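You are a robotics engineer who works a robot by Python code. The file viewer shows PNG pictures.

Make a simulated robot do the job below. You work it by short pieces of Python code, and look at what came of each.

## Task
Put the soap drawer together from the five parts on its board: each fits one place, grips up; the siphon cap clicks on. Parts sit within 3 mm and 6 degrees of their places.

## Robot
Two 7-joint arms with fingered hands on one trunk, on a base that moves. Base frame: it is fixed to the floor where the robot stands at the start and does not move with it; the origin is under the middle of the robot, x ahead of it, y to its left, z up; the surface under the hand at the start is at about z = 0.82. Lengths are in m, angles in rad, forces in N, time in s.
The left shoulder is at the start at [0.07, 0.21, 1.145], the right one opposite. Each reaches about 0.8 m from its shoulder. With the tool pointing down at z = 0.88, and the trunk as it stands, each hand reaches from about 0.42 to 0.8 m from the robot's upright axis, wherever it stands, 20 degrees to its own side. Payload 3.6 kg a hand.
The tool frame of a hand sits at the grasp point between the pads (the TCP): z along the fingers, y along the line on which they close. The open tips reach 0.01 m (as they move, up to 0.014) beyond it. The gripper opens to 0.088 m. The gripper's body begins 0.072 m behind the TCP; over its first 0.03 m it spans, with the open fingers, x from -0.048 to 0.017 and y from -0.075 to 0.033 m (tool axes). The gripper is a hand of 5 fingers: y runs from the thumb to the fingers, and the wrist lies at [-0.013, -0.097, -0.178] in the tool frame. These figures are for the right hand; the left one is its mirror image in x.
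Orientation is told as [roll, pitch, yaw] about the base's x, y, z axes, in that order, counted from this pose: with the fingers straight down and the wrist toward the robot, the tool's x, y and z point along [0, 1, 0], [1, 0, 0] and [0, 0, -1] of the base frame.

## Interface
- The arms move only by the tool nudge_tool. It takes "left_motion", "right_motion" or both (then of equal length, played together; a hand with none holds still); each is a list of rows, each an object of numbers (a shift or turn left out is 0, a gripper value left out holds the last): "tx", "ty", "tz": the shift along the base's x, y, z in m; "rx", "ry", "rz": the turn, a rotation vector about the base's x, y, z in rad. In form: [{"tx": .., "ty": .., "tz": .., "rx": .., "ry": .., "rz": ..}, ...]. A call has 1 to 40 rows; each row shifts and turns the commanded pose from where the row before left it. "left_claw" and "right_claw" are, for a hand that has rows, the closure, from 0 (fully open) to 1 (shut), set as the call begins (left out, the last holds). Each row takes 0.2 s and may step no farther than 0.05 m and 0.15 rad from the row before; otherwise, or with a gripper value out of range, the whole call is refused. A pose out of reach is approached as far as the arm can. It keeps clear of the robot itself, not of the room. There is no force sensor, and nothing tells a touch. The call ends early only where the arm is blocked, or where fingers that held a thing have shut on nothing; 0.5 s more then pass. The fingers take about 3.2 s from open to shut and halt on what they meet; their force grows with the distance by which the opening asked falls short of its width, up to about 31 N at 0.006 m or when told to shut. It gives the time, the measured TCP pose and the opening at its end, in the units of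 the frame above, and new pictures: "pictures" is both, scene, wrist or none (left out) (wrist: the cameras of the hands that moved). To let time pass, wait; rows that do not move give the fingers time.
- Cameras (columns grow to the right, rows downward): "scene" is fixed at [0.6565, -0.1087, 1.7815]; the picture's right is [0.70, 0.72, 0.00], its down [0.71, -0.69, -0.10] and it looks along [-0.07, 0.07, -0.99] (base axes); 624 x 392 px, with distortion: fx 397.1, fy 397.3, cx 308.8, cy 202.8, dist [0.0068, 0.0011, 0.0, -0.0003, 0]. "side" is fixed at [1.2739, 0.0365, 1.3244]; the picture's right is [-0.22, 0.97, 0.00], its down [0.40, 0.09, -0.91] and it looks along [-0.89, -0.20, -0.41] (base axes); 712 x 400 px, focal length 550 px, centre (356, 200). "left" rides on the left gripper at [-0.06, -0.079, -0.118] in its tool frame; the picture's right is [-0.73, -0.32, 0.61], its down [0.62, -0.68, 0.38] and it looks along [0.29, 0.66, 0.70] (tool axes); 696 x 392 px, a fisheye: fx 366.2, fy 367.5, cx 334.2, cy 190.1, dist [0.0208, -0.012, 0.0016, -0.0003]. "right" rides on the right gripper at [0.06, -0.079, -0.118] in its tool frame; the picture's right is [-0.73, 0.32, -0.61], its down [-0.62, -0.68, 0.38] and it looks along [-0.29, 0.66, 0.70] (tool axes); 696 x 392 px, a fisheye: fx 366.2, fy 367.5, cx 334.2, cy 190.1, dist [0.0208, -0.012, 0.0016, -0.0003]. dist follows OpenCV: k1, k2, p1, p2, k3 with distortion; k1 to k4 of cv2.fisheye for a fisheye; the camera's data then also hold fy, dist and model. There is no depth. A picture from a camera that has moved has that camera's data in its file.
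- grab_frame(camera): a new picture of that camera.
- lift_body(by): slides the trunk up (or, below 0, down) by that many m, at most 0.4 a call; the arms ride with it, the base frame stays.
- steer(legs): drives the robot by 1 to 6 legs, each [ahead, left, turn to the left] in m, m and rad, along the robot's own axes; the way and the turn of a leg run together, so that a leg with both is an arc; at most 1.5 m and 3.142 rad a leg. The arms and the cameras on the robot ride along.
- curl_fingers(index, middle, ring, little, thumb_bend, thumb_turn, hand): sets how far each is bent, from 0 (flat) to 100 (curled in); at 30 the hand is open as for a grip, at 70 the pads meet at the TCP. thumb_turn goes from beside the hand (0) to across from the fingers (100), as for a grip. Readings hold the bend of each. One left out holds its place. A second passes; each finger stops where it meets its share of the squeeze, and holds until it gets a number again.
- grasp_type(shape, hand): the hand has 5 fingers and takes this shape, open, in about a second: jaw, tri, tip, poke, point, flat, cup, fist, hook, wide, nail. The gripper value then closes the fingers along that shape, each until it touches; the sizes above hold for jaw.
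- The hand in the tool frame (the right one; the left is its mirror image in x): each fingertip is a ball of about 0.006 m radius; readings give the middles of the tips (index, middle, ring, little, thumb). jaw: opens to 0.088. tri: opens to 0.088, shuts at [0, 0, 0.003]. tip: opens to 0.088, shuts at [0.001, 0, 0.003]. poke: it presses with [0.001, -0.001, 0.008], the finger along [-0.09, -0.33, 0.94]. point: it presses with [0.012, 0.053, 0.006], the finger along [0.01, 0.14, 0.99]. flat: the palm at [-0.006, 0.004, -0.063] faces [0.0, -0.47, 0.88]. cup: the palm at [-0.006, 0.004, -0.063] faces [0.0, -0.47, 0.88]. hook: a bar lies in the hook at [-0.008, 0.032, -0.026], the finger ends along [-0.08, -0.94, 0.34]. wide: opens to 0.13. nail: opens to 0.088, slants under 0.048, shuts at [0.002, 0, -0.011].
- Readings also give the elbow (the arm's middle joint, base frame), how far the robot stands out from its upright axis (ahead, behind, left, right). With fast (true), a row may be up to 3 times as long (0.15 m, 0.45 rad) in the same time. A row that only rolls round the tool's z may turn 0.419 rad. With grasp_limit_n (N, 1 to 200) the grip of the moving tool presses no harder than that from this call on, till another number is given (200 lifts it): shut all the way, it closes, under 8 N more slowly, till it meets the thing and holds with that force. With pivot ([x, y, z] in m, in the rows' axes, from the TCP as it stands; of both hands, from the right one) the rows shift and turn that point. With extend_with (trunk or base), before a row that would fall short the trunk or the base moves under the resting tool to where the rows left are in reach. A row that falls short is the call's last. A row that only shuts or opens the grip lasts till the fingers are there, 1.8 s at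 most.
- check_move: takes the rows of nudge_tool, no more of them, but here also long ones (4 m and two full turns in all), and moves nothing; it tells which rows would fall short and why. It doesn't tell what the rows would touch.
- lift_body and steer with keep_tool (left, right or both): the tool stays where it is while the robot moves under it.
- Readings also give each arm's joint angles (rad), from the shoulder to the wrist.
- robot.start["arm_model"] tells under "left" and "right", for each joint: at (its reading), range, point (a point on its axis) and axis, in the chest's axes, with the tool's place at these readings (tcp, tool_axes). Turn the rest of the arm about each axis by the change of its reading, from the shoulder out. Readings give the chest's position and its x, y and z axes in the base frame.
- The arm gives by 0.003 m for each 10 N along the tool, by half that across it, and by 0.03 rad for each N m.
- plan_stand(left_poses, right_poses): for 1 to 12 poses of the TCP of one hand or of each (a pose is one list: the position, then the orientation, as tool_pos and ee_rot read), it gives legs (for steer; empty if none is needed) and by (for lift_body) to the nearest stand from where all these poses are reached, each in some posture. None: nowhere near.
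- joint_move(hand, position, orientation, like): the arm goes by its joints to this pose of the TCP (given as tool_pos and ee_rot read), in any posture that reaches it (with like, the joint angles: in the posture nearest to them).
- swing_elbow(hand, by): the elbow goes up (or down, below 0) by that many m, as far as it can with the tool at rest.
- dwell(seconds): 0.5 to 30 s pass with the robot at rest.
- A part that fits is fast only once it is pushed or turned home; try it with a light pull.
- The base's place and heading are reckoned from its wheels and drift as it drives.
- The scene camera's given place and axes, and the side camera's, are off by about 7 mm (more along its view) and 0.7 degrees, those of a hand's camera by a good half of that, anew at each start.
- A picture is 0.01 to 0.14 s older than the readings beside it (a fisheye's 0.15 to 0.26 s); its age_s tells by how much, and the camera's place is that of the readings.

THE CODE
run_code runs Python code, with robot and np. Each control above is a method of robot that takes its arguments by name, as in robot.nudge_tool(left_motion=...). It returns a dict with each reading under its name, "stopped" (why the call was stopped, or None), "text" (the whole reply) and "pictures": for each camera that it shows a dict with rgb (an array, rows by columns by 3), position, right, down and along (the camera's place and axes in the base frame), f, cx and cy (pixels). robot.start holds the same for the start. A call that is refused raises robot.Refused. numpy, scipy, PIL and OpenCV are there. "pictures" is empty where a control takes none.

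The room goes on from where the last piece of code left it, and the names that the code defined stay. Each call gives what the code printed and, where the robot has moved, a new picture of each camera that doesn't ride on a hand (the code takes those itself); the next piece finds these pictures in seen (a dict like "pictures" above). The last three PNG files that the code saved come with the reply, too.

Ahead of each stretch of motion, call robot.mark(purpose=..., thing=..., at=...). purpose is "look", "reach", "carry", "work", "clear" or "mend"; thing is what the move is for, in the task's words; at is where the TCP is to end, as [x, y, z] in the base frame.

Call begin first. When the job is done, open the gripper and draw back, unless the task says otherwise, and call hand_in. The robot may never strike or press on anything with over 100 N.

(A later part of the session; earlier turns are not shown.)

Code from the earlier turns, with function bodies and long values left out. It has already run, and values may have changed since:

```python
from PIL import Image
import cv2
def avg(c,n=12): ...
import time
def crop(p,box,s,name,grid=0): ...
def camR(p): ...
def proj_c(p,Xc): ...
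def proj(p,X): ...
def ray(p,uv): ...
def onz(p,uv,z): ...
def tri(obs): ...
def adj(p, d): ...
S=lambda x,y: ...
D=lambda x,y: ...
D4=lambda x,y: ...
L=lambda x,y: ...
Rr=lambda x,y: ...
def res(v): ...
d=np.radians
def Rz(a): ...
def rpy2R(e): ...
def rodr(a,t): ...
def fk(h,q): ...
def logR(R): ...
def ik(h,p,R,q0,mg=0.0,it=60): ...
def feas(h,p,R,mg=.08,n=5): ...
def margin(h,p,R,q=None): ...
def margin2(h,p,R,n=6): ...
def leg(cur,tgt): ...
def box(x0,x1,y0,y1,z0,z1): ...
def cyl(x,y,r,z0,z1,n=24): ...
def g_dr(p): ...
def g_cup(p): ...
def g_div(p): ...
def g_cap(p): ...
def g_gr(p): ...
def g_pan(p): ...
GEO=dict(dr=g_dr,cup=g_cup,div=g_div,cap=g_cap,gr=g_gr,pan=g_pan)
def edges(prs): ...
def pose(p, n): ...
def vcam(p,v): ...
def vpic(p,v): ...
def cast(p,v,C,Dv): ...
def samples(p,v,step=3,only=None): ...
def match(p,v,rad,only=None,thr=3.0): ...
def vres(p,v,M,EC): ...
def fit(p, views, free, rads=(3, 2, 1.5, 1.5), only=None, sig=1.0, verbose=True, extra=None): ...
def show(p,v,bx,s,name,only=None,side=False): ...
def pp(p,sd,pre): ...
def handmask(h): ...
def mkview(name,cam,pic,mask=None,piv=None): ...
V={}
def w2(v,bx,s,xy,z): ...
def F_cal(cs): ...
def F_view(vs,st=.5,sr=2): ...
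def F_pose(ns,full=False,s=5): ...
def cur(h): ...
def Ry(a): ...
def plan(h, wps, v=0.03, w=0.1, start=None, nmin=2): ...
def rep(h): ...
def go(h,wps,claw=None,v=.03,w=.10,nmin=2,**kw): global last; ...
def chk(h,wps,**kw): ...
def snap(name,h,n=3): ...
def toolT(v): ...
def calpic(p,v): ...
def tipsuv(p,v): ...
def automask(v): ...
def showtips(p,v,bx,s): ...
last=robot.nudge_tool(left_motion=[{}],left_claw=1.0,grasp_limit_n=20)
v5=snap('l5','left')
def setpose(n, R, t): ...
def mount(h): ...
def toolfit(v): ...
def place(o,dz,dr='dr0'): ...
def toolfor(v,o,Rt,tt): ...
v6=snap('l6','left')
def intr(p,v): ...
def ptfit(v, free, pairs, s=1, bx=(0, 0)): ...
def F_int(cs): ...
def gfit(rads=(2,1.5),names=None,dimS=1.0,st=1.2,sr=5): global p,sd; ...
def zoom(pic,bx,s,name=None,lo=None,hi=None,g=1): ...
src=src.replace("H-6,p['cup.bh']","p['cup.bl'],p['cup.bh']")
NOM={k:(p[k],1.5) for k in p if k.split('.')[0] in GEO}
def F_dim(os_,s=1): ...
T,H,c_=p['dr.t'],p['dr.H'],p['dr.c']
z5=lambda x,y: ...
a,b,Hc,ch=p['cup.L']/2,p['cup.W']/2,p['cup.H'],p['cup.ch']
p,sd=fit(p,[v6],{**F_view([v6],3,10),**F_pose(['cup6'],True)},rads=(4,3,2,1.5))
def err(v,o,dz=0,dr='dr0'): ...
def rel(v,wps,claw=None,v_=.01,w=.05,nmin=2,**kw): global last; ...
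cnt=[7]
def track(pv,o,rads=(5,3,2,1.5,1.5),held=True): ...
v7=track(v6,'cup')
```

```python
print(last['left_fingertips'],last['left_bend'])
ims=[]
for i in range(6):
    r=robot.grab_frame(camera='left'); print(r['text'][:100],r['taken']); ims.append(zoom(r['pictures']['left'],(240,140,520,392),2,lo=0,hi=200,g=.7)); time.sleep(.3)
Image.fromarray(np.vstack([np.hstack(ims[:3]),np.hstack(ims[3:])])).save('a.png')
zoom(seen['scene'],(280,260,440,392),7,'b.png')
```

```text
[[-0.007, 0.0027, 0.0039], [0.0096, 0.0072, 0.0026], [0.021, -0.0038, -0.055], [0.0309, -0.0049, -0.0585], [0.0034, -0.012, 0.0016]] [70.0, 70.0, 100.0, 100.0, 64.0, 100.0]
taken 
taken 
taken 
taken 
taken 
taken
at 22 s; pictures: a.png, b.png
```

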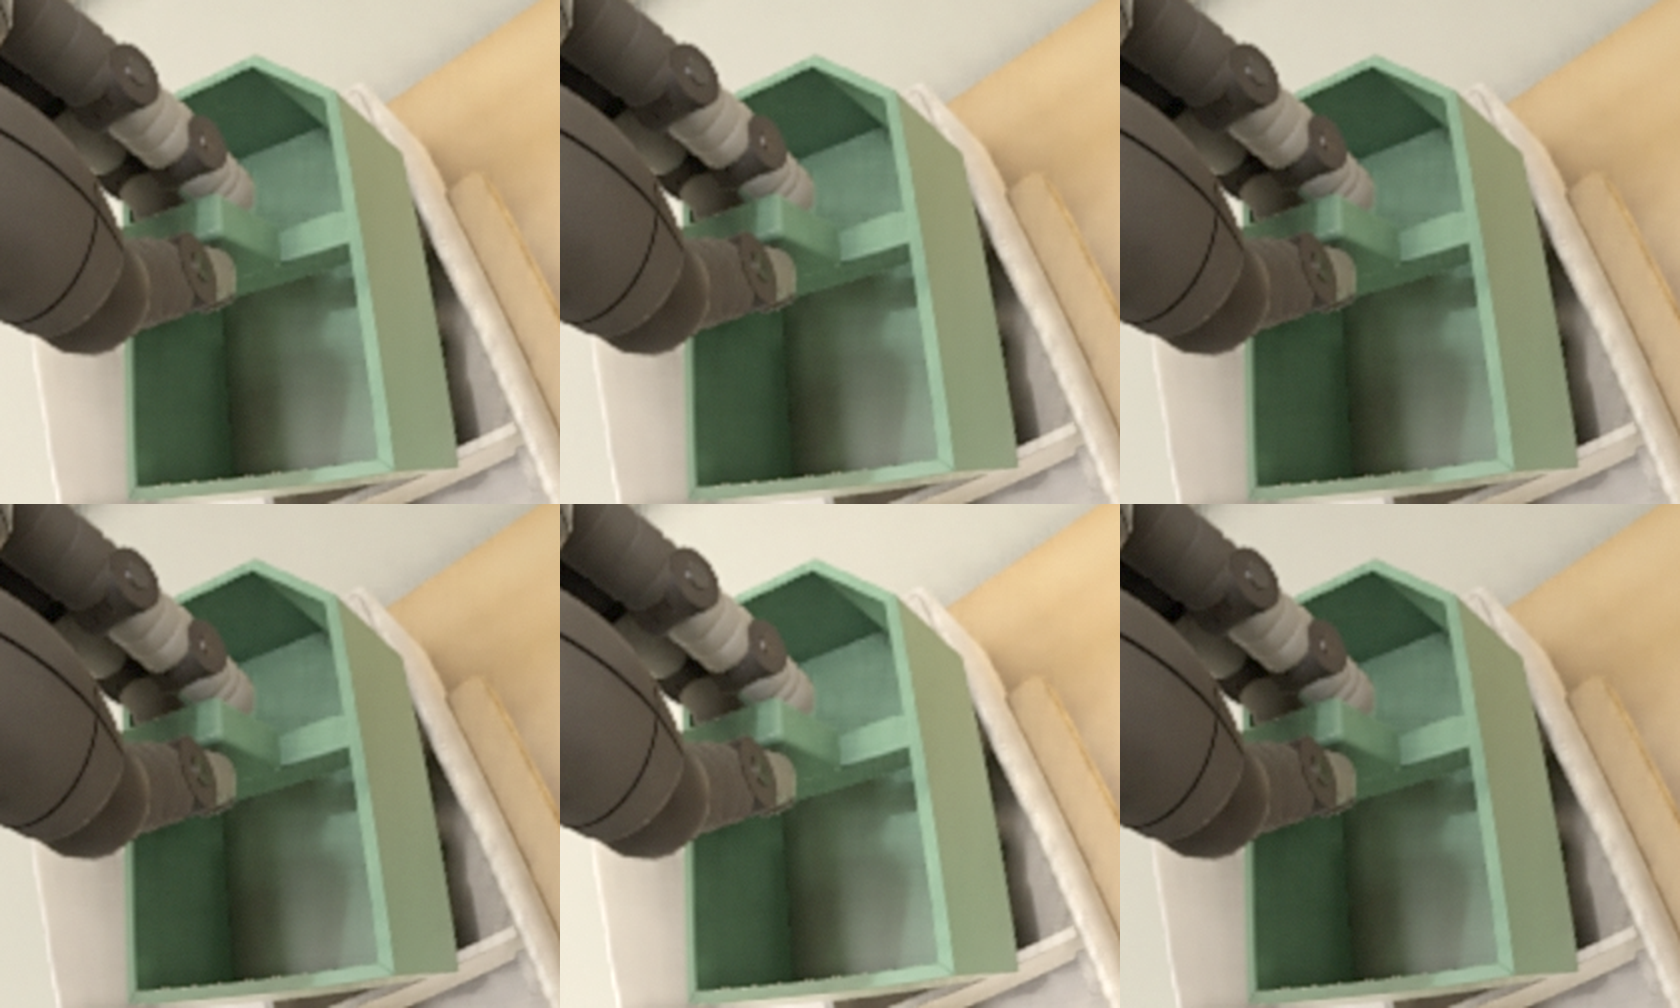

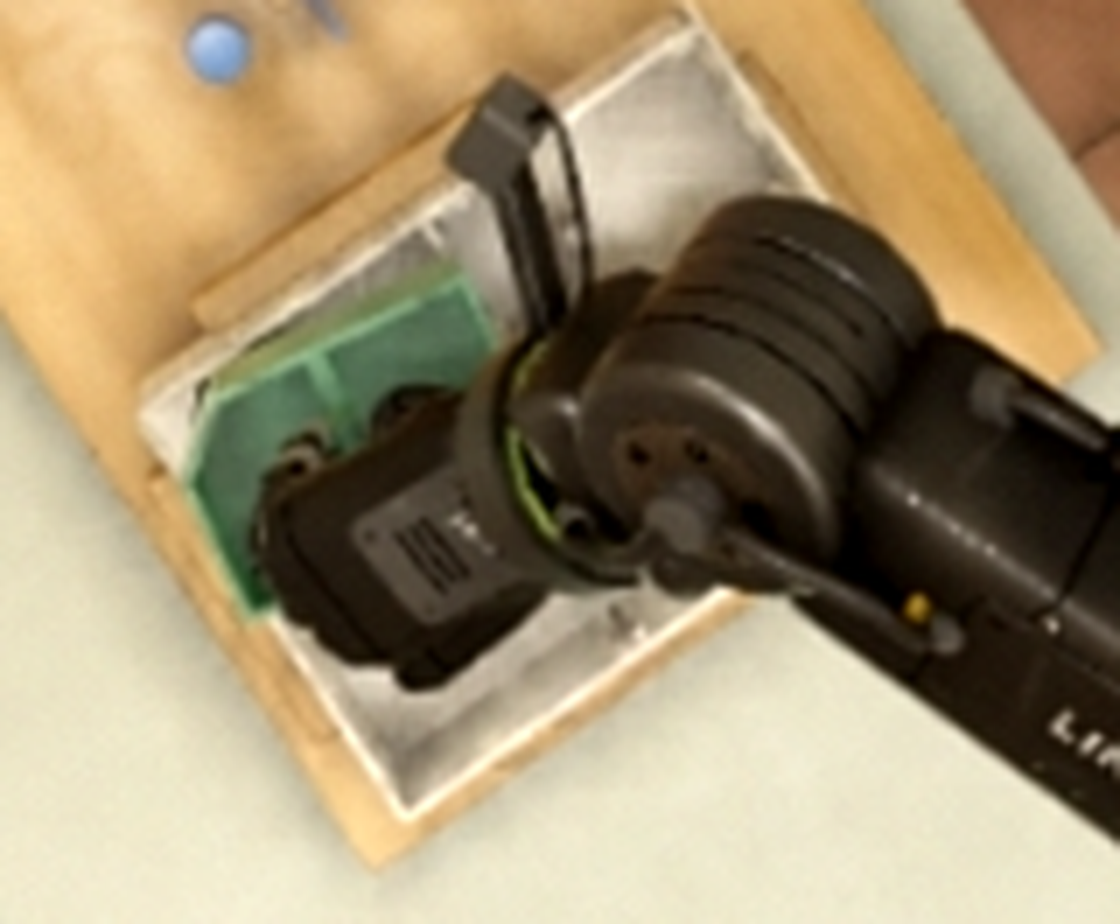

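```python
ptfit(v7,F_pose(['cup7'],True,20),[('cup7',[-a,b-ch,Hc],(431,68)),('cup7',[-a+ch,b,Hc],(597,148)),('cup7',[a,b,Hc],(708,895)),('cup7',[a,b,0],(838,892)),('cup7',[a,-b,Hc],(178,958)),('cup7',[-a+ch,b,0],(725,272))],4,(260,150))
q,s_=fit(p,[v7],{**F_view([v7],1.5,5),**F_pose(['cup7'],True)},rads=(3,2,1.5,1.5)); p.update(q); pp(p,s_,['v.l7','cup7']); err(v7,'cup')
def inhand(v,o):
    R,t=pose(p,v['objs'][o]); Rh,th=toolfit(v); top=t+R@[0,0,p.get(o+'.th',p.get(o+'.H'))]
    print(v['name'],'top in tool',(Rh.T@(top-th*1000)).round(1),'up axis',(Rh.T@R[:,2]).round(3),'x axis deg',np.degrees(np.arctan2(*(Rh.T@R[:,0])[1::-1])).round(1),np.array(v['rd'][v['cam']+'_fingertips'])[[0,1,4]].ravel()*1000,v['rd'][v['cam']+'_bend'])
for v in [v5,v6,v7]: inhand(v,'cup')
show(p,v7,(260,150,600,392),4,'a.png')
```

```text
[ 0.7  0.9 -1.1 -1.1  0.7  0.8 -0.3 -0.4 -0.1 -0.5  0.2  0.3]
l7:1088/0.26
v.l7.0=-1.00(0.12) v.l7.1=0.23(0.14) v.l7.2=0.98(0.17) v.l7.3=2.17(1.62) v.l7.4=3.49(1.04) v.l7.5=1.24(0.57)
cup7:x=798.58(0.10) cup7:y=-195.75(0.12) cup7:z=891.05(0.22) cup7:rx=0.42(0.14) cup7:ry=0.48(0.11) cup7:yaw=65.52(0.08)
cup off its place (drawer axes): mm [ 2.16 -0.43 55.03] deg [  0.25   0.59 -13.49]
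l5 top in tool [ 3.7 -2.6 -8.3] up axis [ 0.001  0.006 -1.   ] x axis deg -82.1 [ -8.1   3.9   4.4   9.5   6.7   3.1   1.6 -11.9   2.2] [69.0, 70.0, 99.0, 100.0, 65.0, 100.0]
l6 top in tool [ 3.7 -2.8 -8.3] up axis [-0.032  0.018 -0.999] x axis deg -85.6 [ -6.7   4.3   4.6   9.5   5.6   2.8   1.6 -11.9   2.2] [70.0, 70.0, 100.0, 100.0, 64.0, 100.0]
l7 top in tool [ 4.6 -1.4 -8.7] up axis [-0.017  0.026 -1.   ] x axis deg -71.1 [ -7.    2.7   3.9   9.6   7.2   2.6   3.4 -12.    1.6] [70.0, 70.0, 100.0, 100.0, 64.0, 100.0]
at 22 s; pictures: a.png
```

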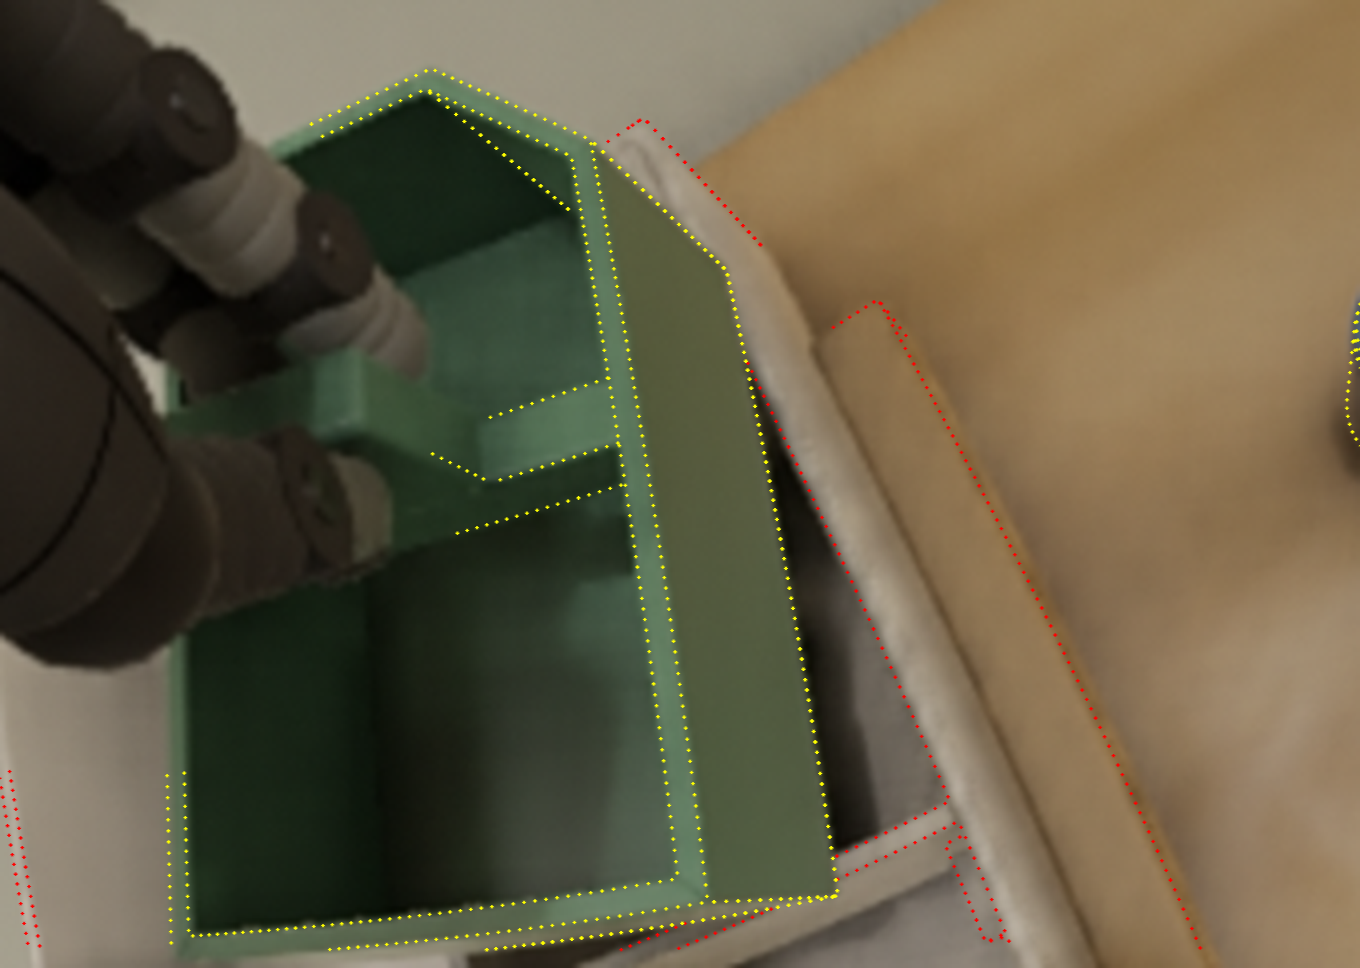

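```python
def score(q,v,o):
    M=match(q,v,2,[o]); 
    if o not in M: return 0
    r=vres(q,v,M,{}); return float((M[o]['w']*np.exp(-.5*(r/.7)**2)).sum())
def refind(v,o,yaws=range(-21,22,3),tilts=[(0,0)],verbose=True):
    n=v['objs'][o]; R,t=pose(p,n); Rh,th=toolfit(v); th=th*1000; best=None
    for y in yaws:
      for tx,ty in tilts:
        Z=Rz(d(y))@cv2.Rodrigues(Rh@np.radians([tx,ty,0.]))[0]; setpose(n,Z@R,th+Z@(t-th))
        try: q,_=fit(p,[v],F_pose([n],True,2.5),rads=(7,4,2.5,1.5),only=[o],verbose=False)
        except Exception as e: continue
        s=score(q,v,o)
        if best is None or s>best[0]: best=(s,q)
    p.update(best[1]); q,s_=fit(p,[v],{**{k:(p[k],x[1]) for k,x in F_view([v],1.2,4).items()},**F_pose([n],True)},rads=(2,1.5,1.5)); p.update(q)
    print('score',best[0]); err(v,o,dr=v['objs']['dr']); inhand(v,o)
rel(v7,[toolfor(v7,'cup',*place('cup',p['dr.H']+3))],w=.07)
v8=track(v7,'cup'); refind(v8,'cup'); show(p,v8,(260,150,600,392),4,'a.png')
```

```text
t 23.4 stopped None pos [0.7918, -0.1963, 0.9484] rot [ -0.8   -1.26 -82.16] open 0.0 q [1.873, 0.394, -2.021, 1.717, 1.103, -1.258, 1.78]
l8:649/0.40
v.l8.0=-0.65(0.21) v.l8.1=0.67(0.23) v.l8.2=0.73(0.24) v.l8.3=2.25(2.99) v.l8.4=-3.27(2.27) v.l8.5=-1.83(0.71)
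cup8:x=793.34(0.15) cup8:y=-192.90(0.13) cup8:z=893.74(0.33) cup8:rx=1.12(0.25) cup8:ry=0.97(0.30) cup8:yaw=79.87(0.13)
cup off its place (drawer axes): mm [-3.53  1.37 57.71] deg [0.92 1.15 0.86]
l8:757/0.30
score 284.11389475042597
cup off its place (drawer axes): mm [-0.42 -0.23 53.86] deg [-0.58 -2.    5.52]
l8 top in tool [ 3.6 -1.8 -6.9] up axis [-0.041  0.003 -0.999] x axis deg -76.9 [ -7.5   2.6   3.6   5.1   6.2   3.2   0.8 -12.8   2.5] [70.0, 70.0, 100.0, 100.0, 65.0, 100.0]
at 23 s; pictures: scene, side, a.png
```

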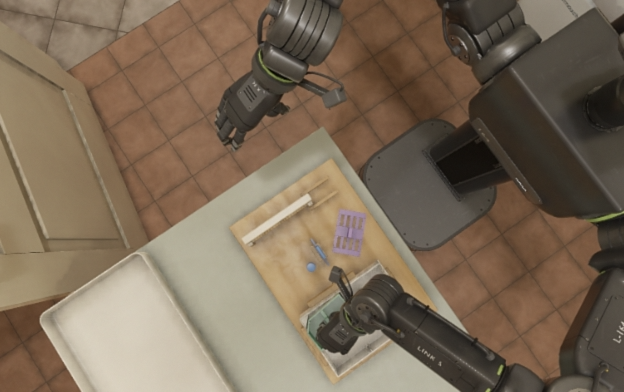

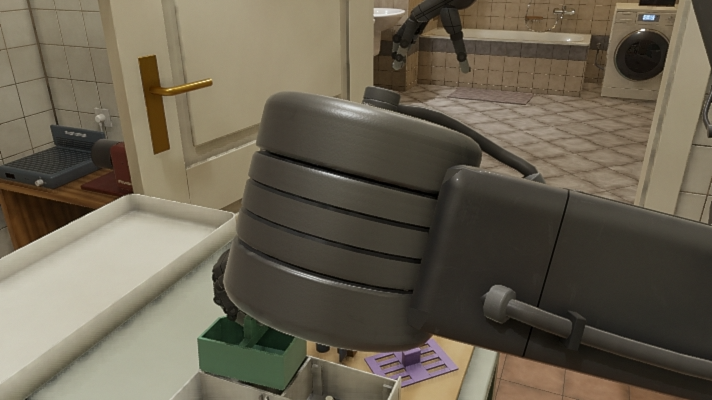

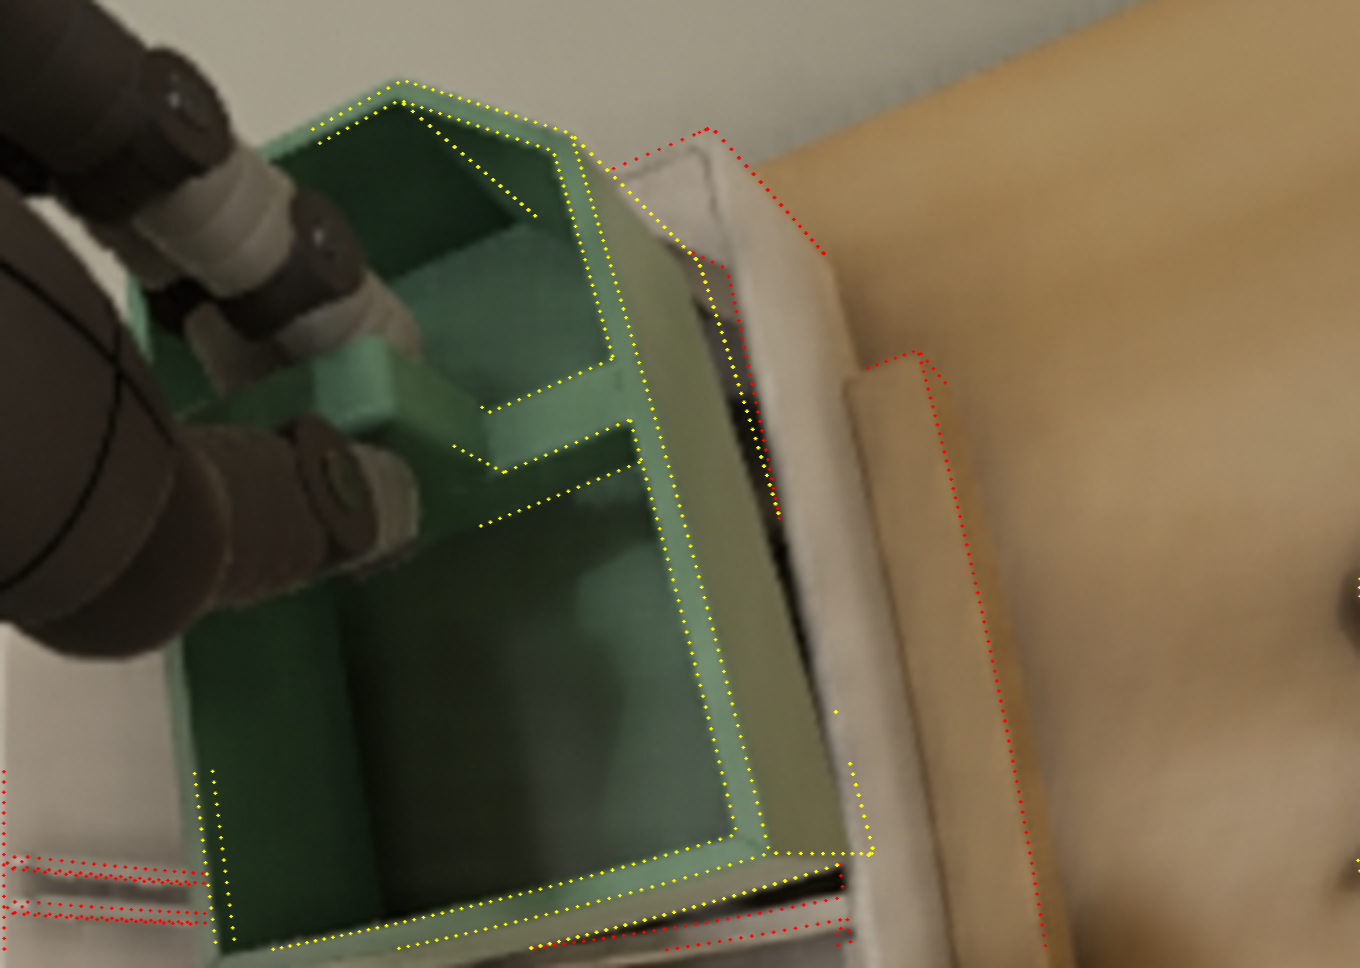

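```python
refind(v8,'cup',yaws=[-3,0,3],tilts=[(0,-9),(0,-6),(0,6),(0,9),(0,0)]); show(p,v8,(260,150,600,392),4,'a.png')
def fixedview(c,objs,name=None):
    v=mkview(name or c+'_t',c,avg(c,3)); v['st']='s0'; v['objs']=dict(objs); return v
vv=fixedview('side',v8['objs']); show(p,vv,(160,260,340,400),5,'b.png',side=True)
```

```text
l8:896/0.23
score 405.9293802559147
cup off its place (drawer axes): mm [ 2.1   0.14 55.74] deg [-0.49 -5.58  5.51]
l8 top in tool [ 2.1 -2.3 -8.6] up axis [-0.1   -0.013 -0.995] x axis deg -76.9 [ -7.5   2.6   3.6   5.1   6.2   3.2   0.8 -12.8   2.5] [70.0, 70.0, 100.0, 100.0, 65.0, 100.0]
at 23 s; pictures: a.png, b.png
```

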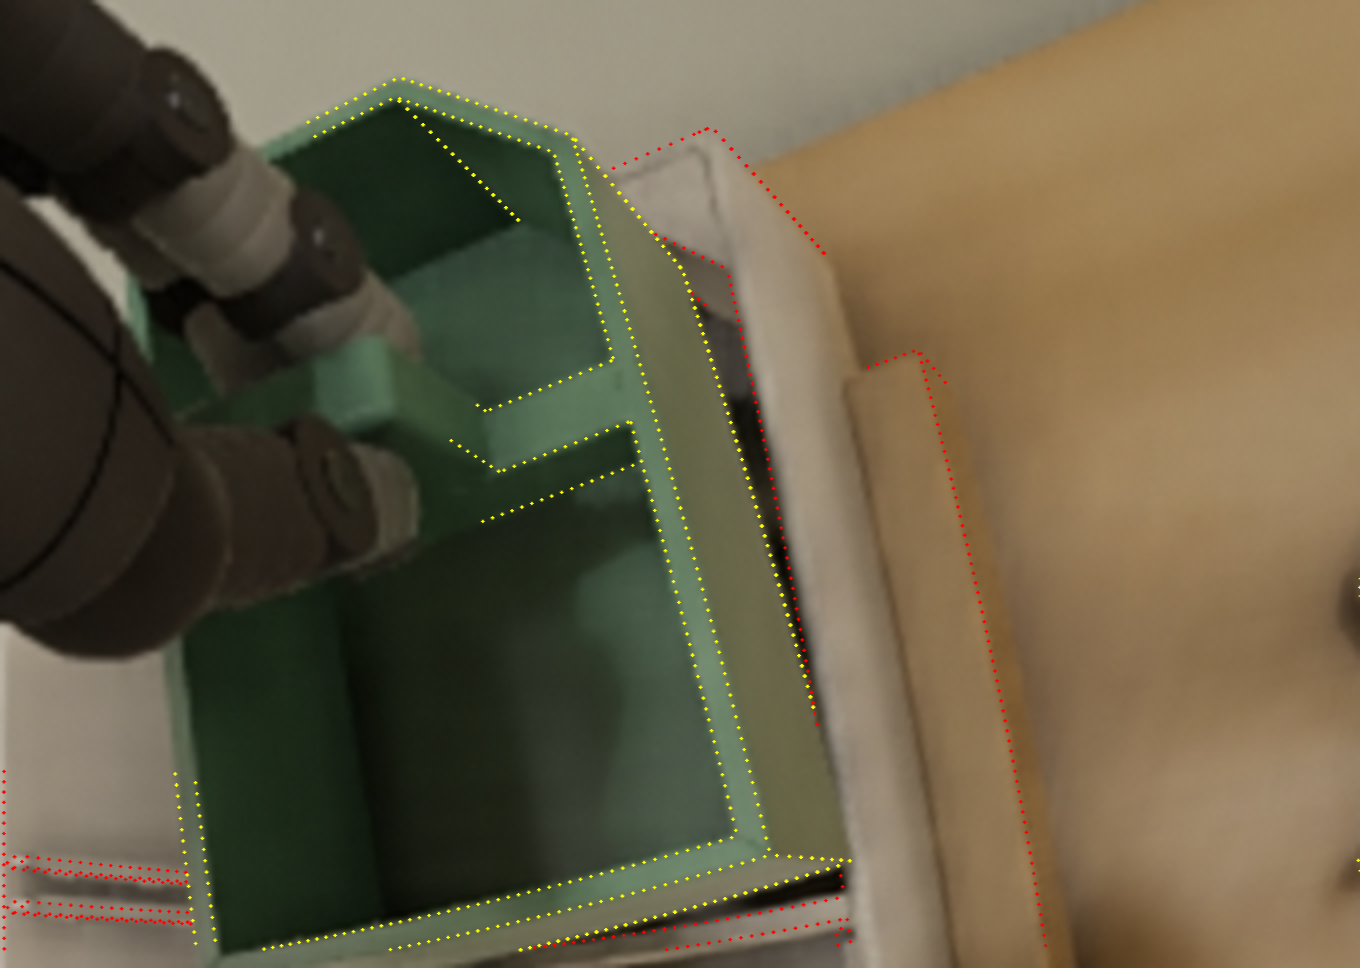

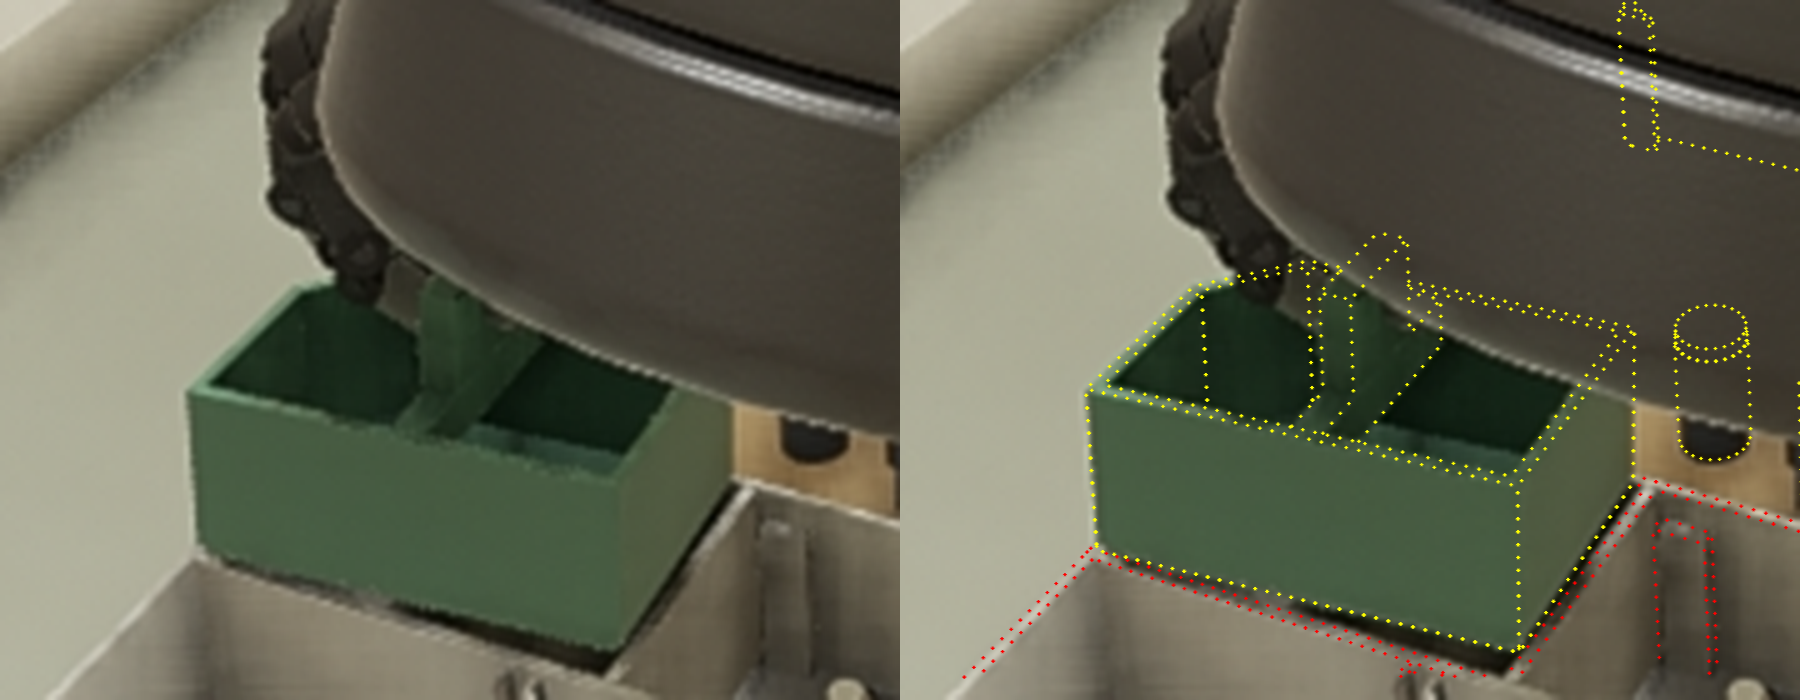

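```python
rel(v8,[toolfor(v8,'cup',*place('cup',p['dr.H']+3))],w=.06,grasp_limit_n=7)
v9=track(v8,'cup'); refind(v9,'cup',yaws=range(-12,13,4),tilts=[(0,-5),(0,5),(0,0)]); show(p,v9,(260,150,600,392),4,'a.png')
```

```text
t 24.7 stopped None pos [0.7954, -0.1977, 0.9498] rot [ -6.3    0.34 -87.72] open 0.0007 q [1.857, 0.496, -1.997, 1.763, 1.082, -1.124, 1.703]
l9:728/0.50
v.l9.0=0.96(0.15) v.l9.1=0.65(0.16) v.l9.2=0.94(0.17) v.l9.3=2.14(2.08) v.l9.4=1.07(1.25) v.l9.5=5.18(0.52)
cup9:x=797.38(0.19) cup9:y=-195.10(0.15) cup9:z=893.10(0.42) cup9:rx=-0.95(0.23) cup9:ry=0.56(0.27) cup9:yaw=81.91(0.19)
cup off its place (drawer axes): mm [ 0.87 -0.02 57.07] deg [-1.03  0.4   2.9 ]
l9:957/0.25
score 364.4392718660284
cup off its place (drawer axes): mm [ 2.62 -0.03 55.59] deg [-1.13 -0.52  5.14]
l9 top in tool [ 1.9 -3.7 -8. ] up axis [-0.119 -0.03  -0.992] x axis deg -81.6 [ -8.2   2.3   3.2   5.4   6.1   2.4   0.2 -14.    3. ] [68.0, 70.0, 100.0, 100.0, 65.0, 100.0]
at 25 s; pictures: scene, side, a.png
```

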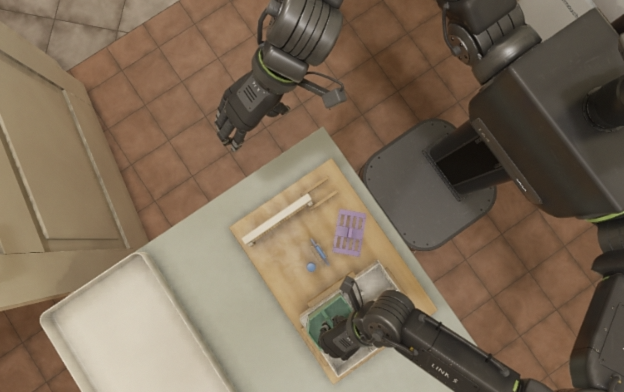

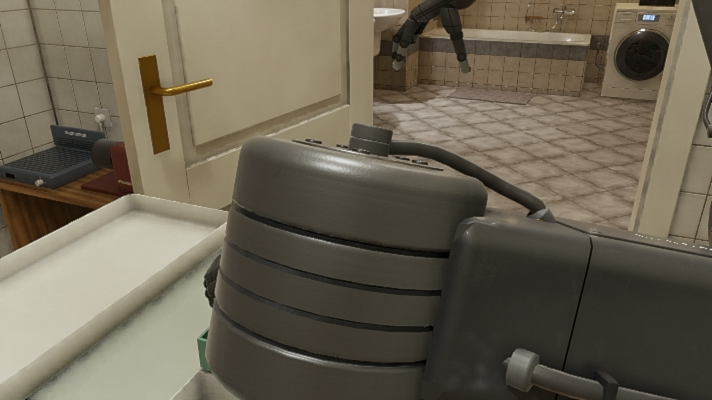

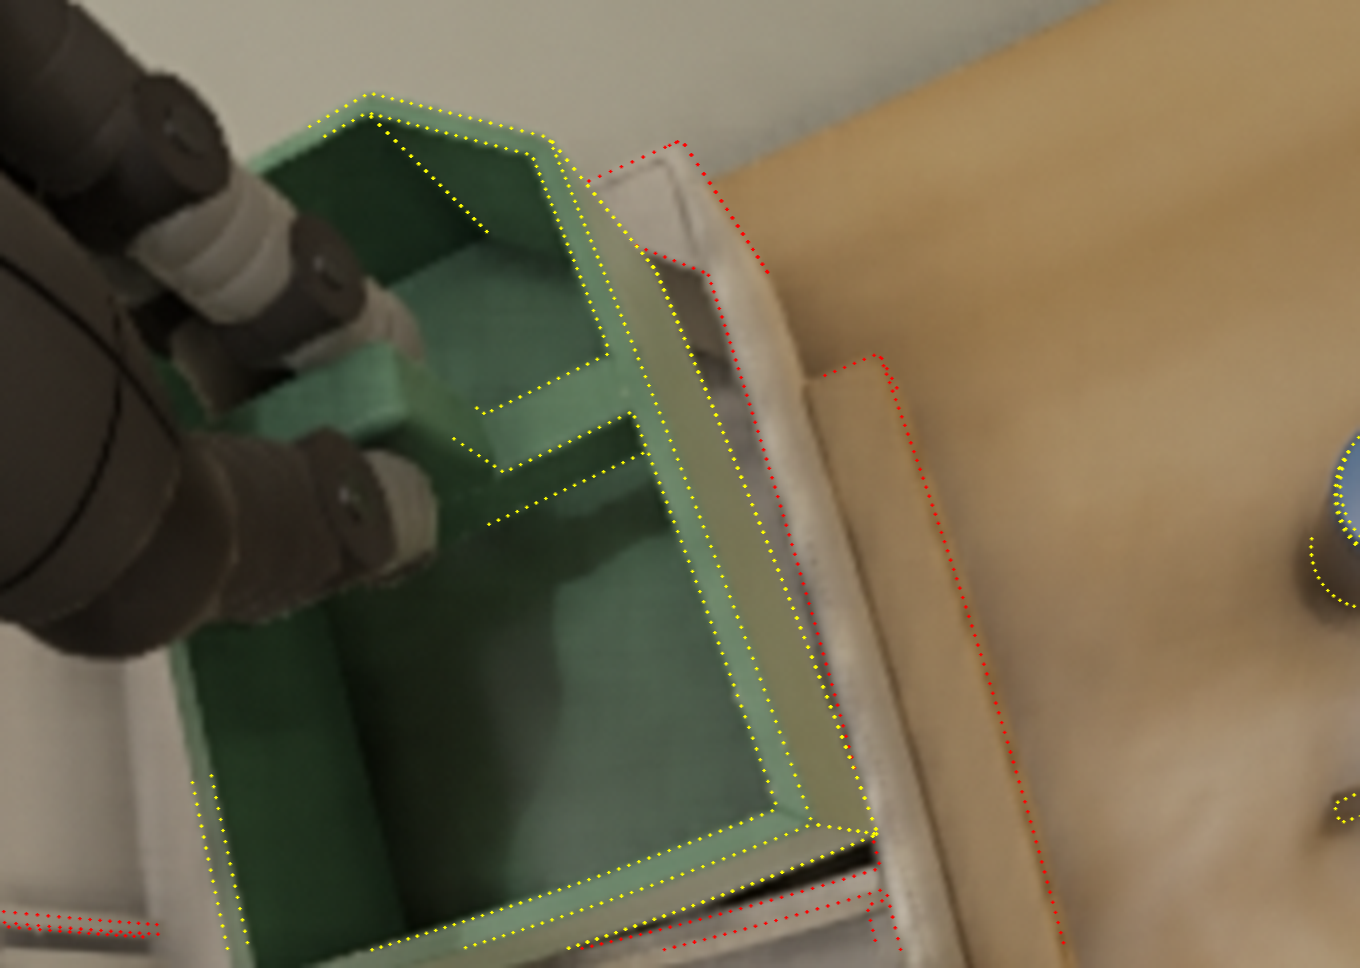

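```python
rel(v9,[toolfor(v9,'cup',*place('cup',p['dr.H']+2))],w=.06)
v10=track(v9,'cup'); refind(v10,'cup',yaws=range(-12,13,4),tilts=[(0,-4),(0,4),(0,0)]); show(p,v10,(260,150,600,392),4,'a.png')
```

```text
t 25.7 stopped None pos [0.7926, -0.1977, 0.9501] rot [ -6.25   1.6  -92.76] open 0.0012 q [1.85, 0.51, -1.986, 1.742, 1.121, -1.068, 1.587]
l10:797/0.27
v.l10.0=0.21(0.15) v.l10.1=1.39(0.17) v.l10.2=0.99(0.16) v.l10.3=1.95(1.88) v.l10.4=1.40(1.00) v.l10.5=8.85(0.62)
cup10:x=792.02(0.27) cup10:y=-193.76(0.15) cup10:z=893.16(0.26) cup10:rx=0.51(0.18) cup10:ry=1.77(0.31) cup10:yaw=77.94(0.10)
cup off its place (drawer axes): mm [-4.66  0.27 57.14] deg [ 0.15  1.84 -1.06]
l10:971/0.19
score 435.53067534309
cup off its place (drawer axes): mm [-7.59  0.25 55.77] deg [ 0.1   5.4  -1.16]
l10 top in tool [ 2.2 -3.6 -7.5] up axis [-0.017 -0.013 -1.   ] x axis deg -79.9 [ -8.2   2.3   3.2   6.5   6.1   2.7   0.2 -14.    3. ] [68.0, 70.0, 100.0, 100.0, 64.0, 100.0]
at 26 s; pictures: scene, side, a.png
```

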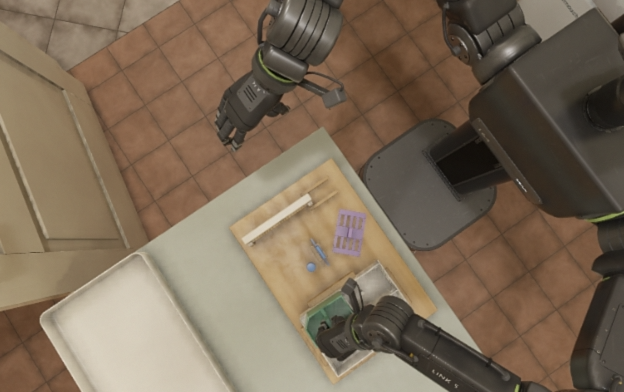

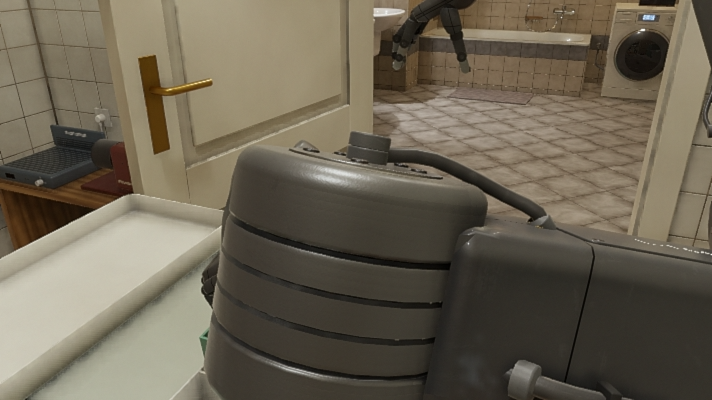

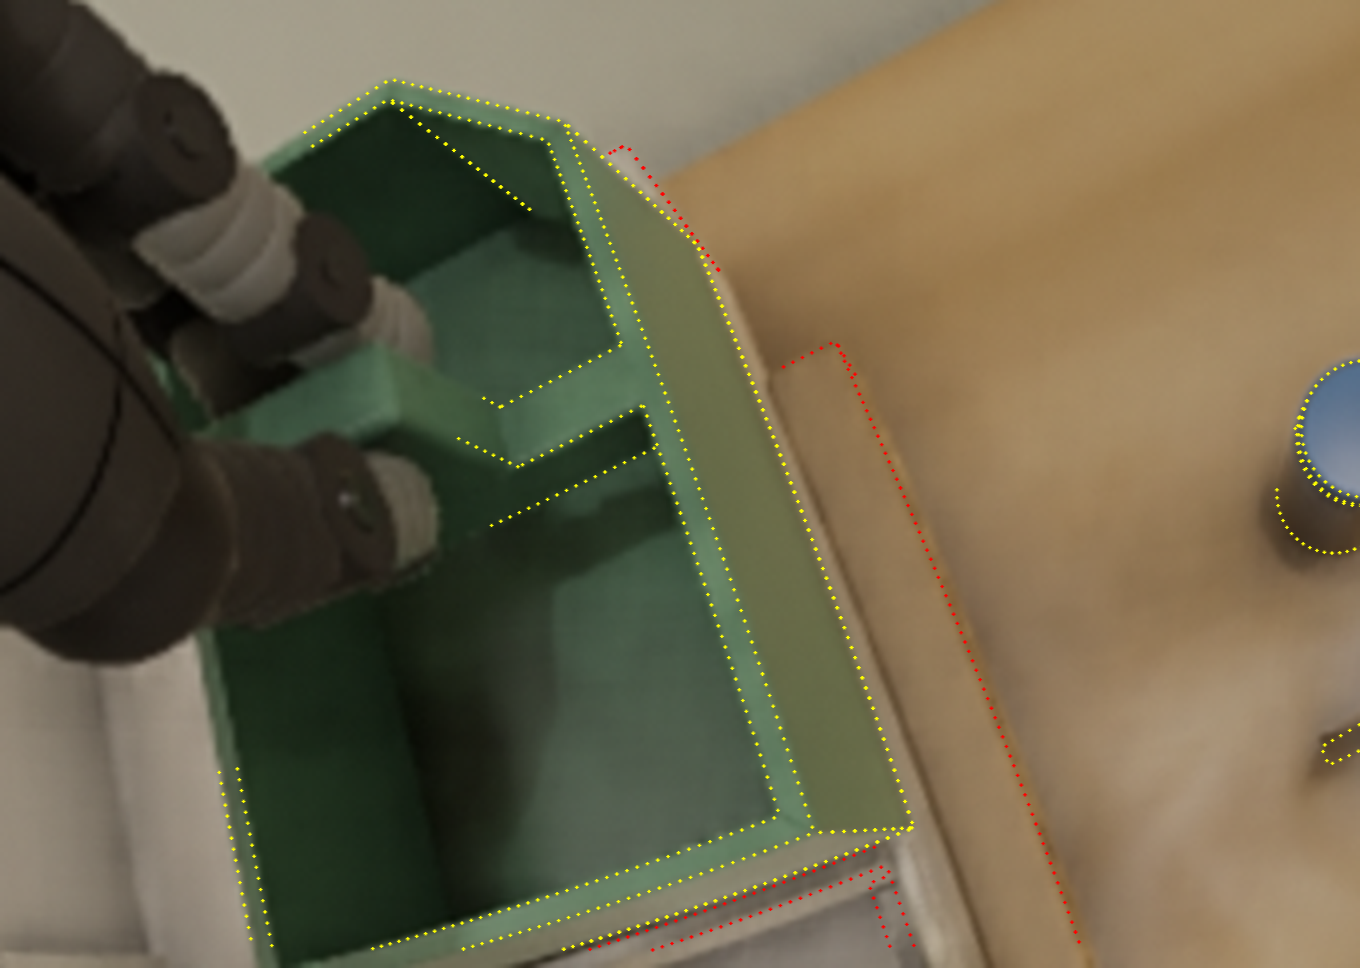

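```python
pv=v10; ims=[]
for i in range(2):
    last=robot.dwell(seconds=.5); rep('left')
    pv=track(pv,'cup'); refind(pv,'cup',yaws=range(-8,9,4),tilts=[(0,-4),(0,4),(0,0)]); ims.append(zoom(pv['pic'],(240,140,520,392),3,lo=0,hi=200,g=.7))
Image.fromarray(np.hstack(ims)).save('a.png')
```

```text
t 26.2 stopped None pos [0.7926, -0.1978, 0.95] rot [ -6.25   1.6  -92.88] open 0.0012 q [1.848, 0.51, -1.986, 1.742, 1.119, -1.066, 1.587]
l11:969/0.18
v.l11.0=-0.31(0.15) v.l11.1=1.19(0.15) v.l11.2=1.14(0.15) v.l11.3=-1.44(1.86) v.l11.4=0.50(1.00) v.l11.5=2.80(0.57)
cup11:x=788.83(0.12) cup11:y=-193.76(0.11) cup11:z=891.83(0.21) cup11:rx=1.08(0.15) cup11:ry=5.17(0.11) cup11:yaw=77.56(0.07)
cup off its place (drawer axes): mm [-7.78 -0.33 55.81] deg [ 0.01  5.28 -1.45]
l11:964/0.18
score 438.982593571823
cup off its place (drawer axes): mm [-7.82 -0.36 55.81] deg [-0.06  5.26 -1.46]
l11 top in tool [ 2.2 -3.4 -7.5] up axis [-0.018 -0.012 -1.   ] x axis deg -80.1 [ -8.2   2.3   3.2   6.5   6.1   2.7   0.2 -14.    3. ] [68.0, 70.0, 100.0, 100.0, 64.0, 100.0]
t 26.7 stopped None pos [0.7926, -0.1978, 0.95] rot [ -6.25   1.6  -92.88] open 0.0012 q [1.85, 0.51, -1.986, 1.742, 1.119, -1.066, 1.587]
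l12:964/0.19
v.l12.0=-0.35(0.15) v.l12.1=1.31(0.15) v.l12.2=1.19(0.15) v.l12.3=-3.09(1.86) v.l12.4=0.42(0.99) v.l12.5=2.66(0.57)
cup12:x=788.82(0.12) cup12:y=-193.69(0.11) cup12:z=891.84(0.21) cup12:rx=1.13(0.15) cup12:ry=5.07(0.11) cup12:yaw=77.91(0.07)
cup off its place (drawer axes): mm [-7.81 -0.27 55.82] deg [ 0.09  5.19 -1.09]
l12:967/0.19
score 437.53985490117645
cup off its place (drawer axes): mm [-7.82 -0.27 55.82] deg [ 0.07  5.19 -1.1 ]
l12 top in tool [ 2.  -3.2 -7.4] up axis [-0.02  -0.009 -1.   ] x axis deg -80.5 [ -8.2   2.3   4.6   6.5   6.1   2.7   0.2 -14.    3. ] [68.0, 70.0, 100.0, 100.0, 64.0, 100.0]
at 27 s; pictures: scene, side, a.png
```

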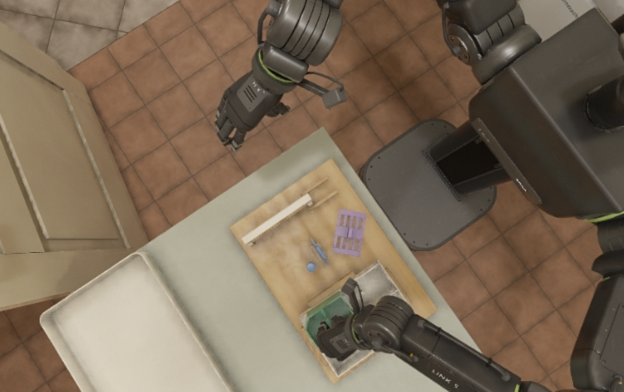

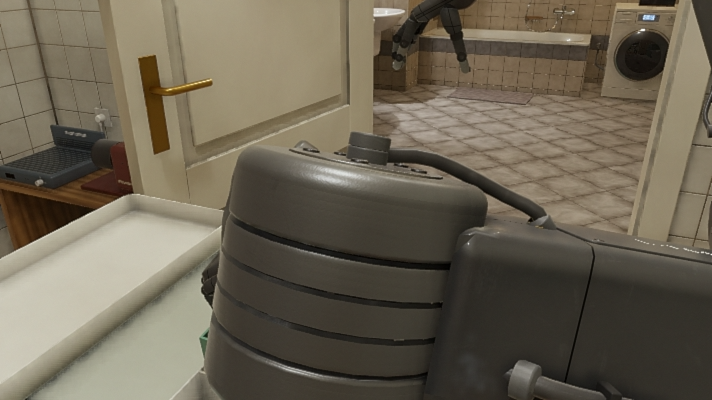

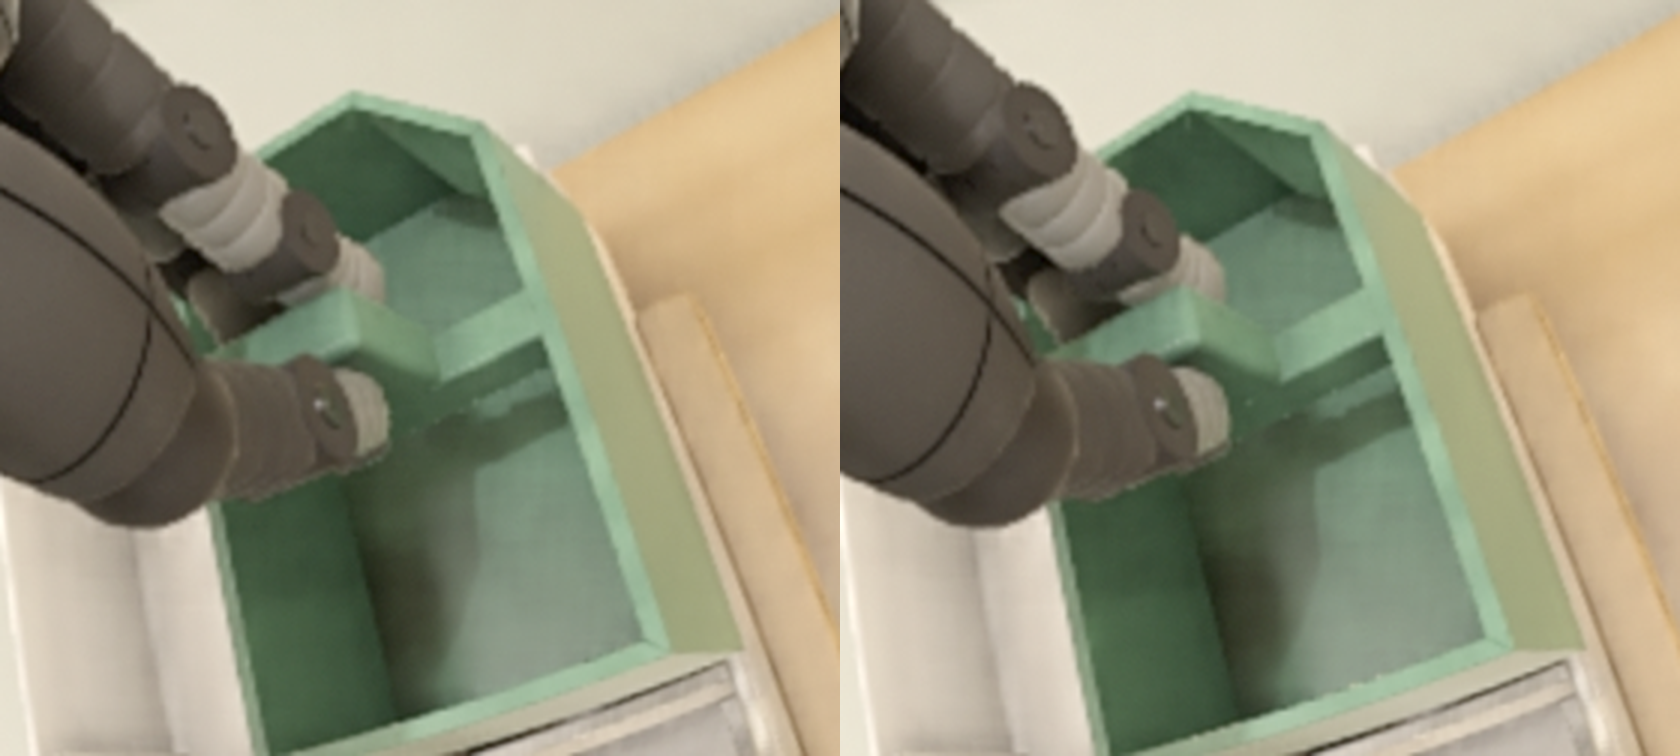

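```python
rel(pv,[toolfor(pv,'cup',*place('cup',p['dr.H']+2.5))],w=.04,nmin=3)
pv=track(pv,'cup'); refind(pv,'cup',yaws=range(-8,9,4),tilts=[(0,-5),(0,5),(0,0)]); show(p,pv,(260,150,600,392),4,'a.png')
```

```text
t 27.9 stopped None pos [0.7954, -0.1984, 0.951] rot [ -1.38   0.86 -91.67] open 0.0006 q [1.864, 0.464, -2.004, 1.726, 1.121, -1.141, 1.585]
l13:797/0.39
v.l13.0=-0.11(0.15) v.l13.1=-0.21(0.17) v.l13.2=-0.63(0.16) v.l13.3=-2.84(1.87) v.l13.4=0.71(1.17) v.l13.5=4.32(0.58)
cup13:x=795.25(0.14) cup13:y=-191.96(0.18) cup13:z=892.41(0.27) cup13:rx=3.28(0.19) cup13:ry=1.76(0.22) cup13:yaw=83.02(0.16)
cup off its place (drawer axes): mm [-1.83  2.65 56.39] deg [2.97 2.25 4.01]
l13:972/0.22
score 406.3757338390376
cup off its place (drawer axes): mm [-2.09  1.23 54.62] deg [1.74 2.33 5.16]
l13 top in tool [ 2.2 -2.1 -6.8] up axis [ 0.012  0.023 -1.   ] x axis deg -85.7 [ -7.5   4.    4.5   6.5   6.1   2.7  -1.4 -13.4   2.8] [66.0, 70.0, 100.0, 100.0, 65.0, 100.0]
at 28 s; pictures: scene, side, a.png
```

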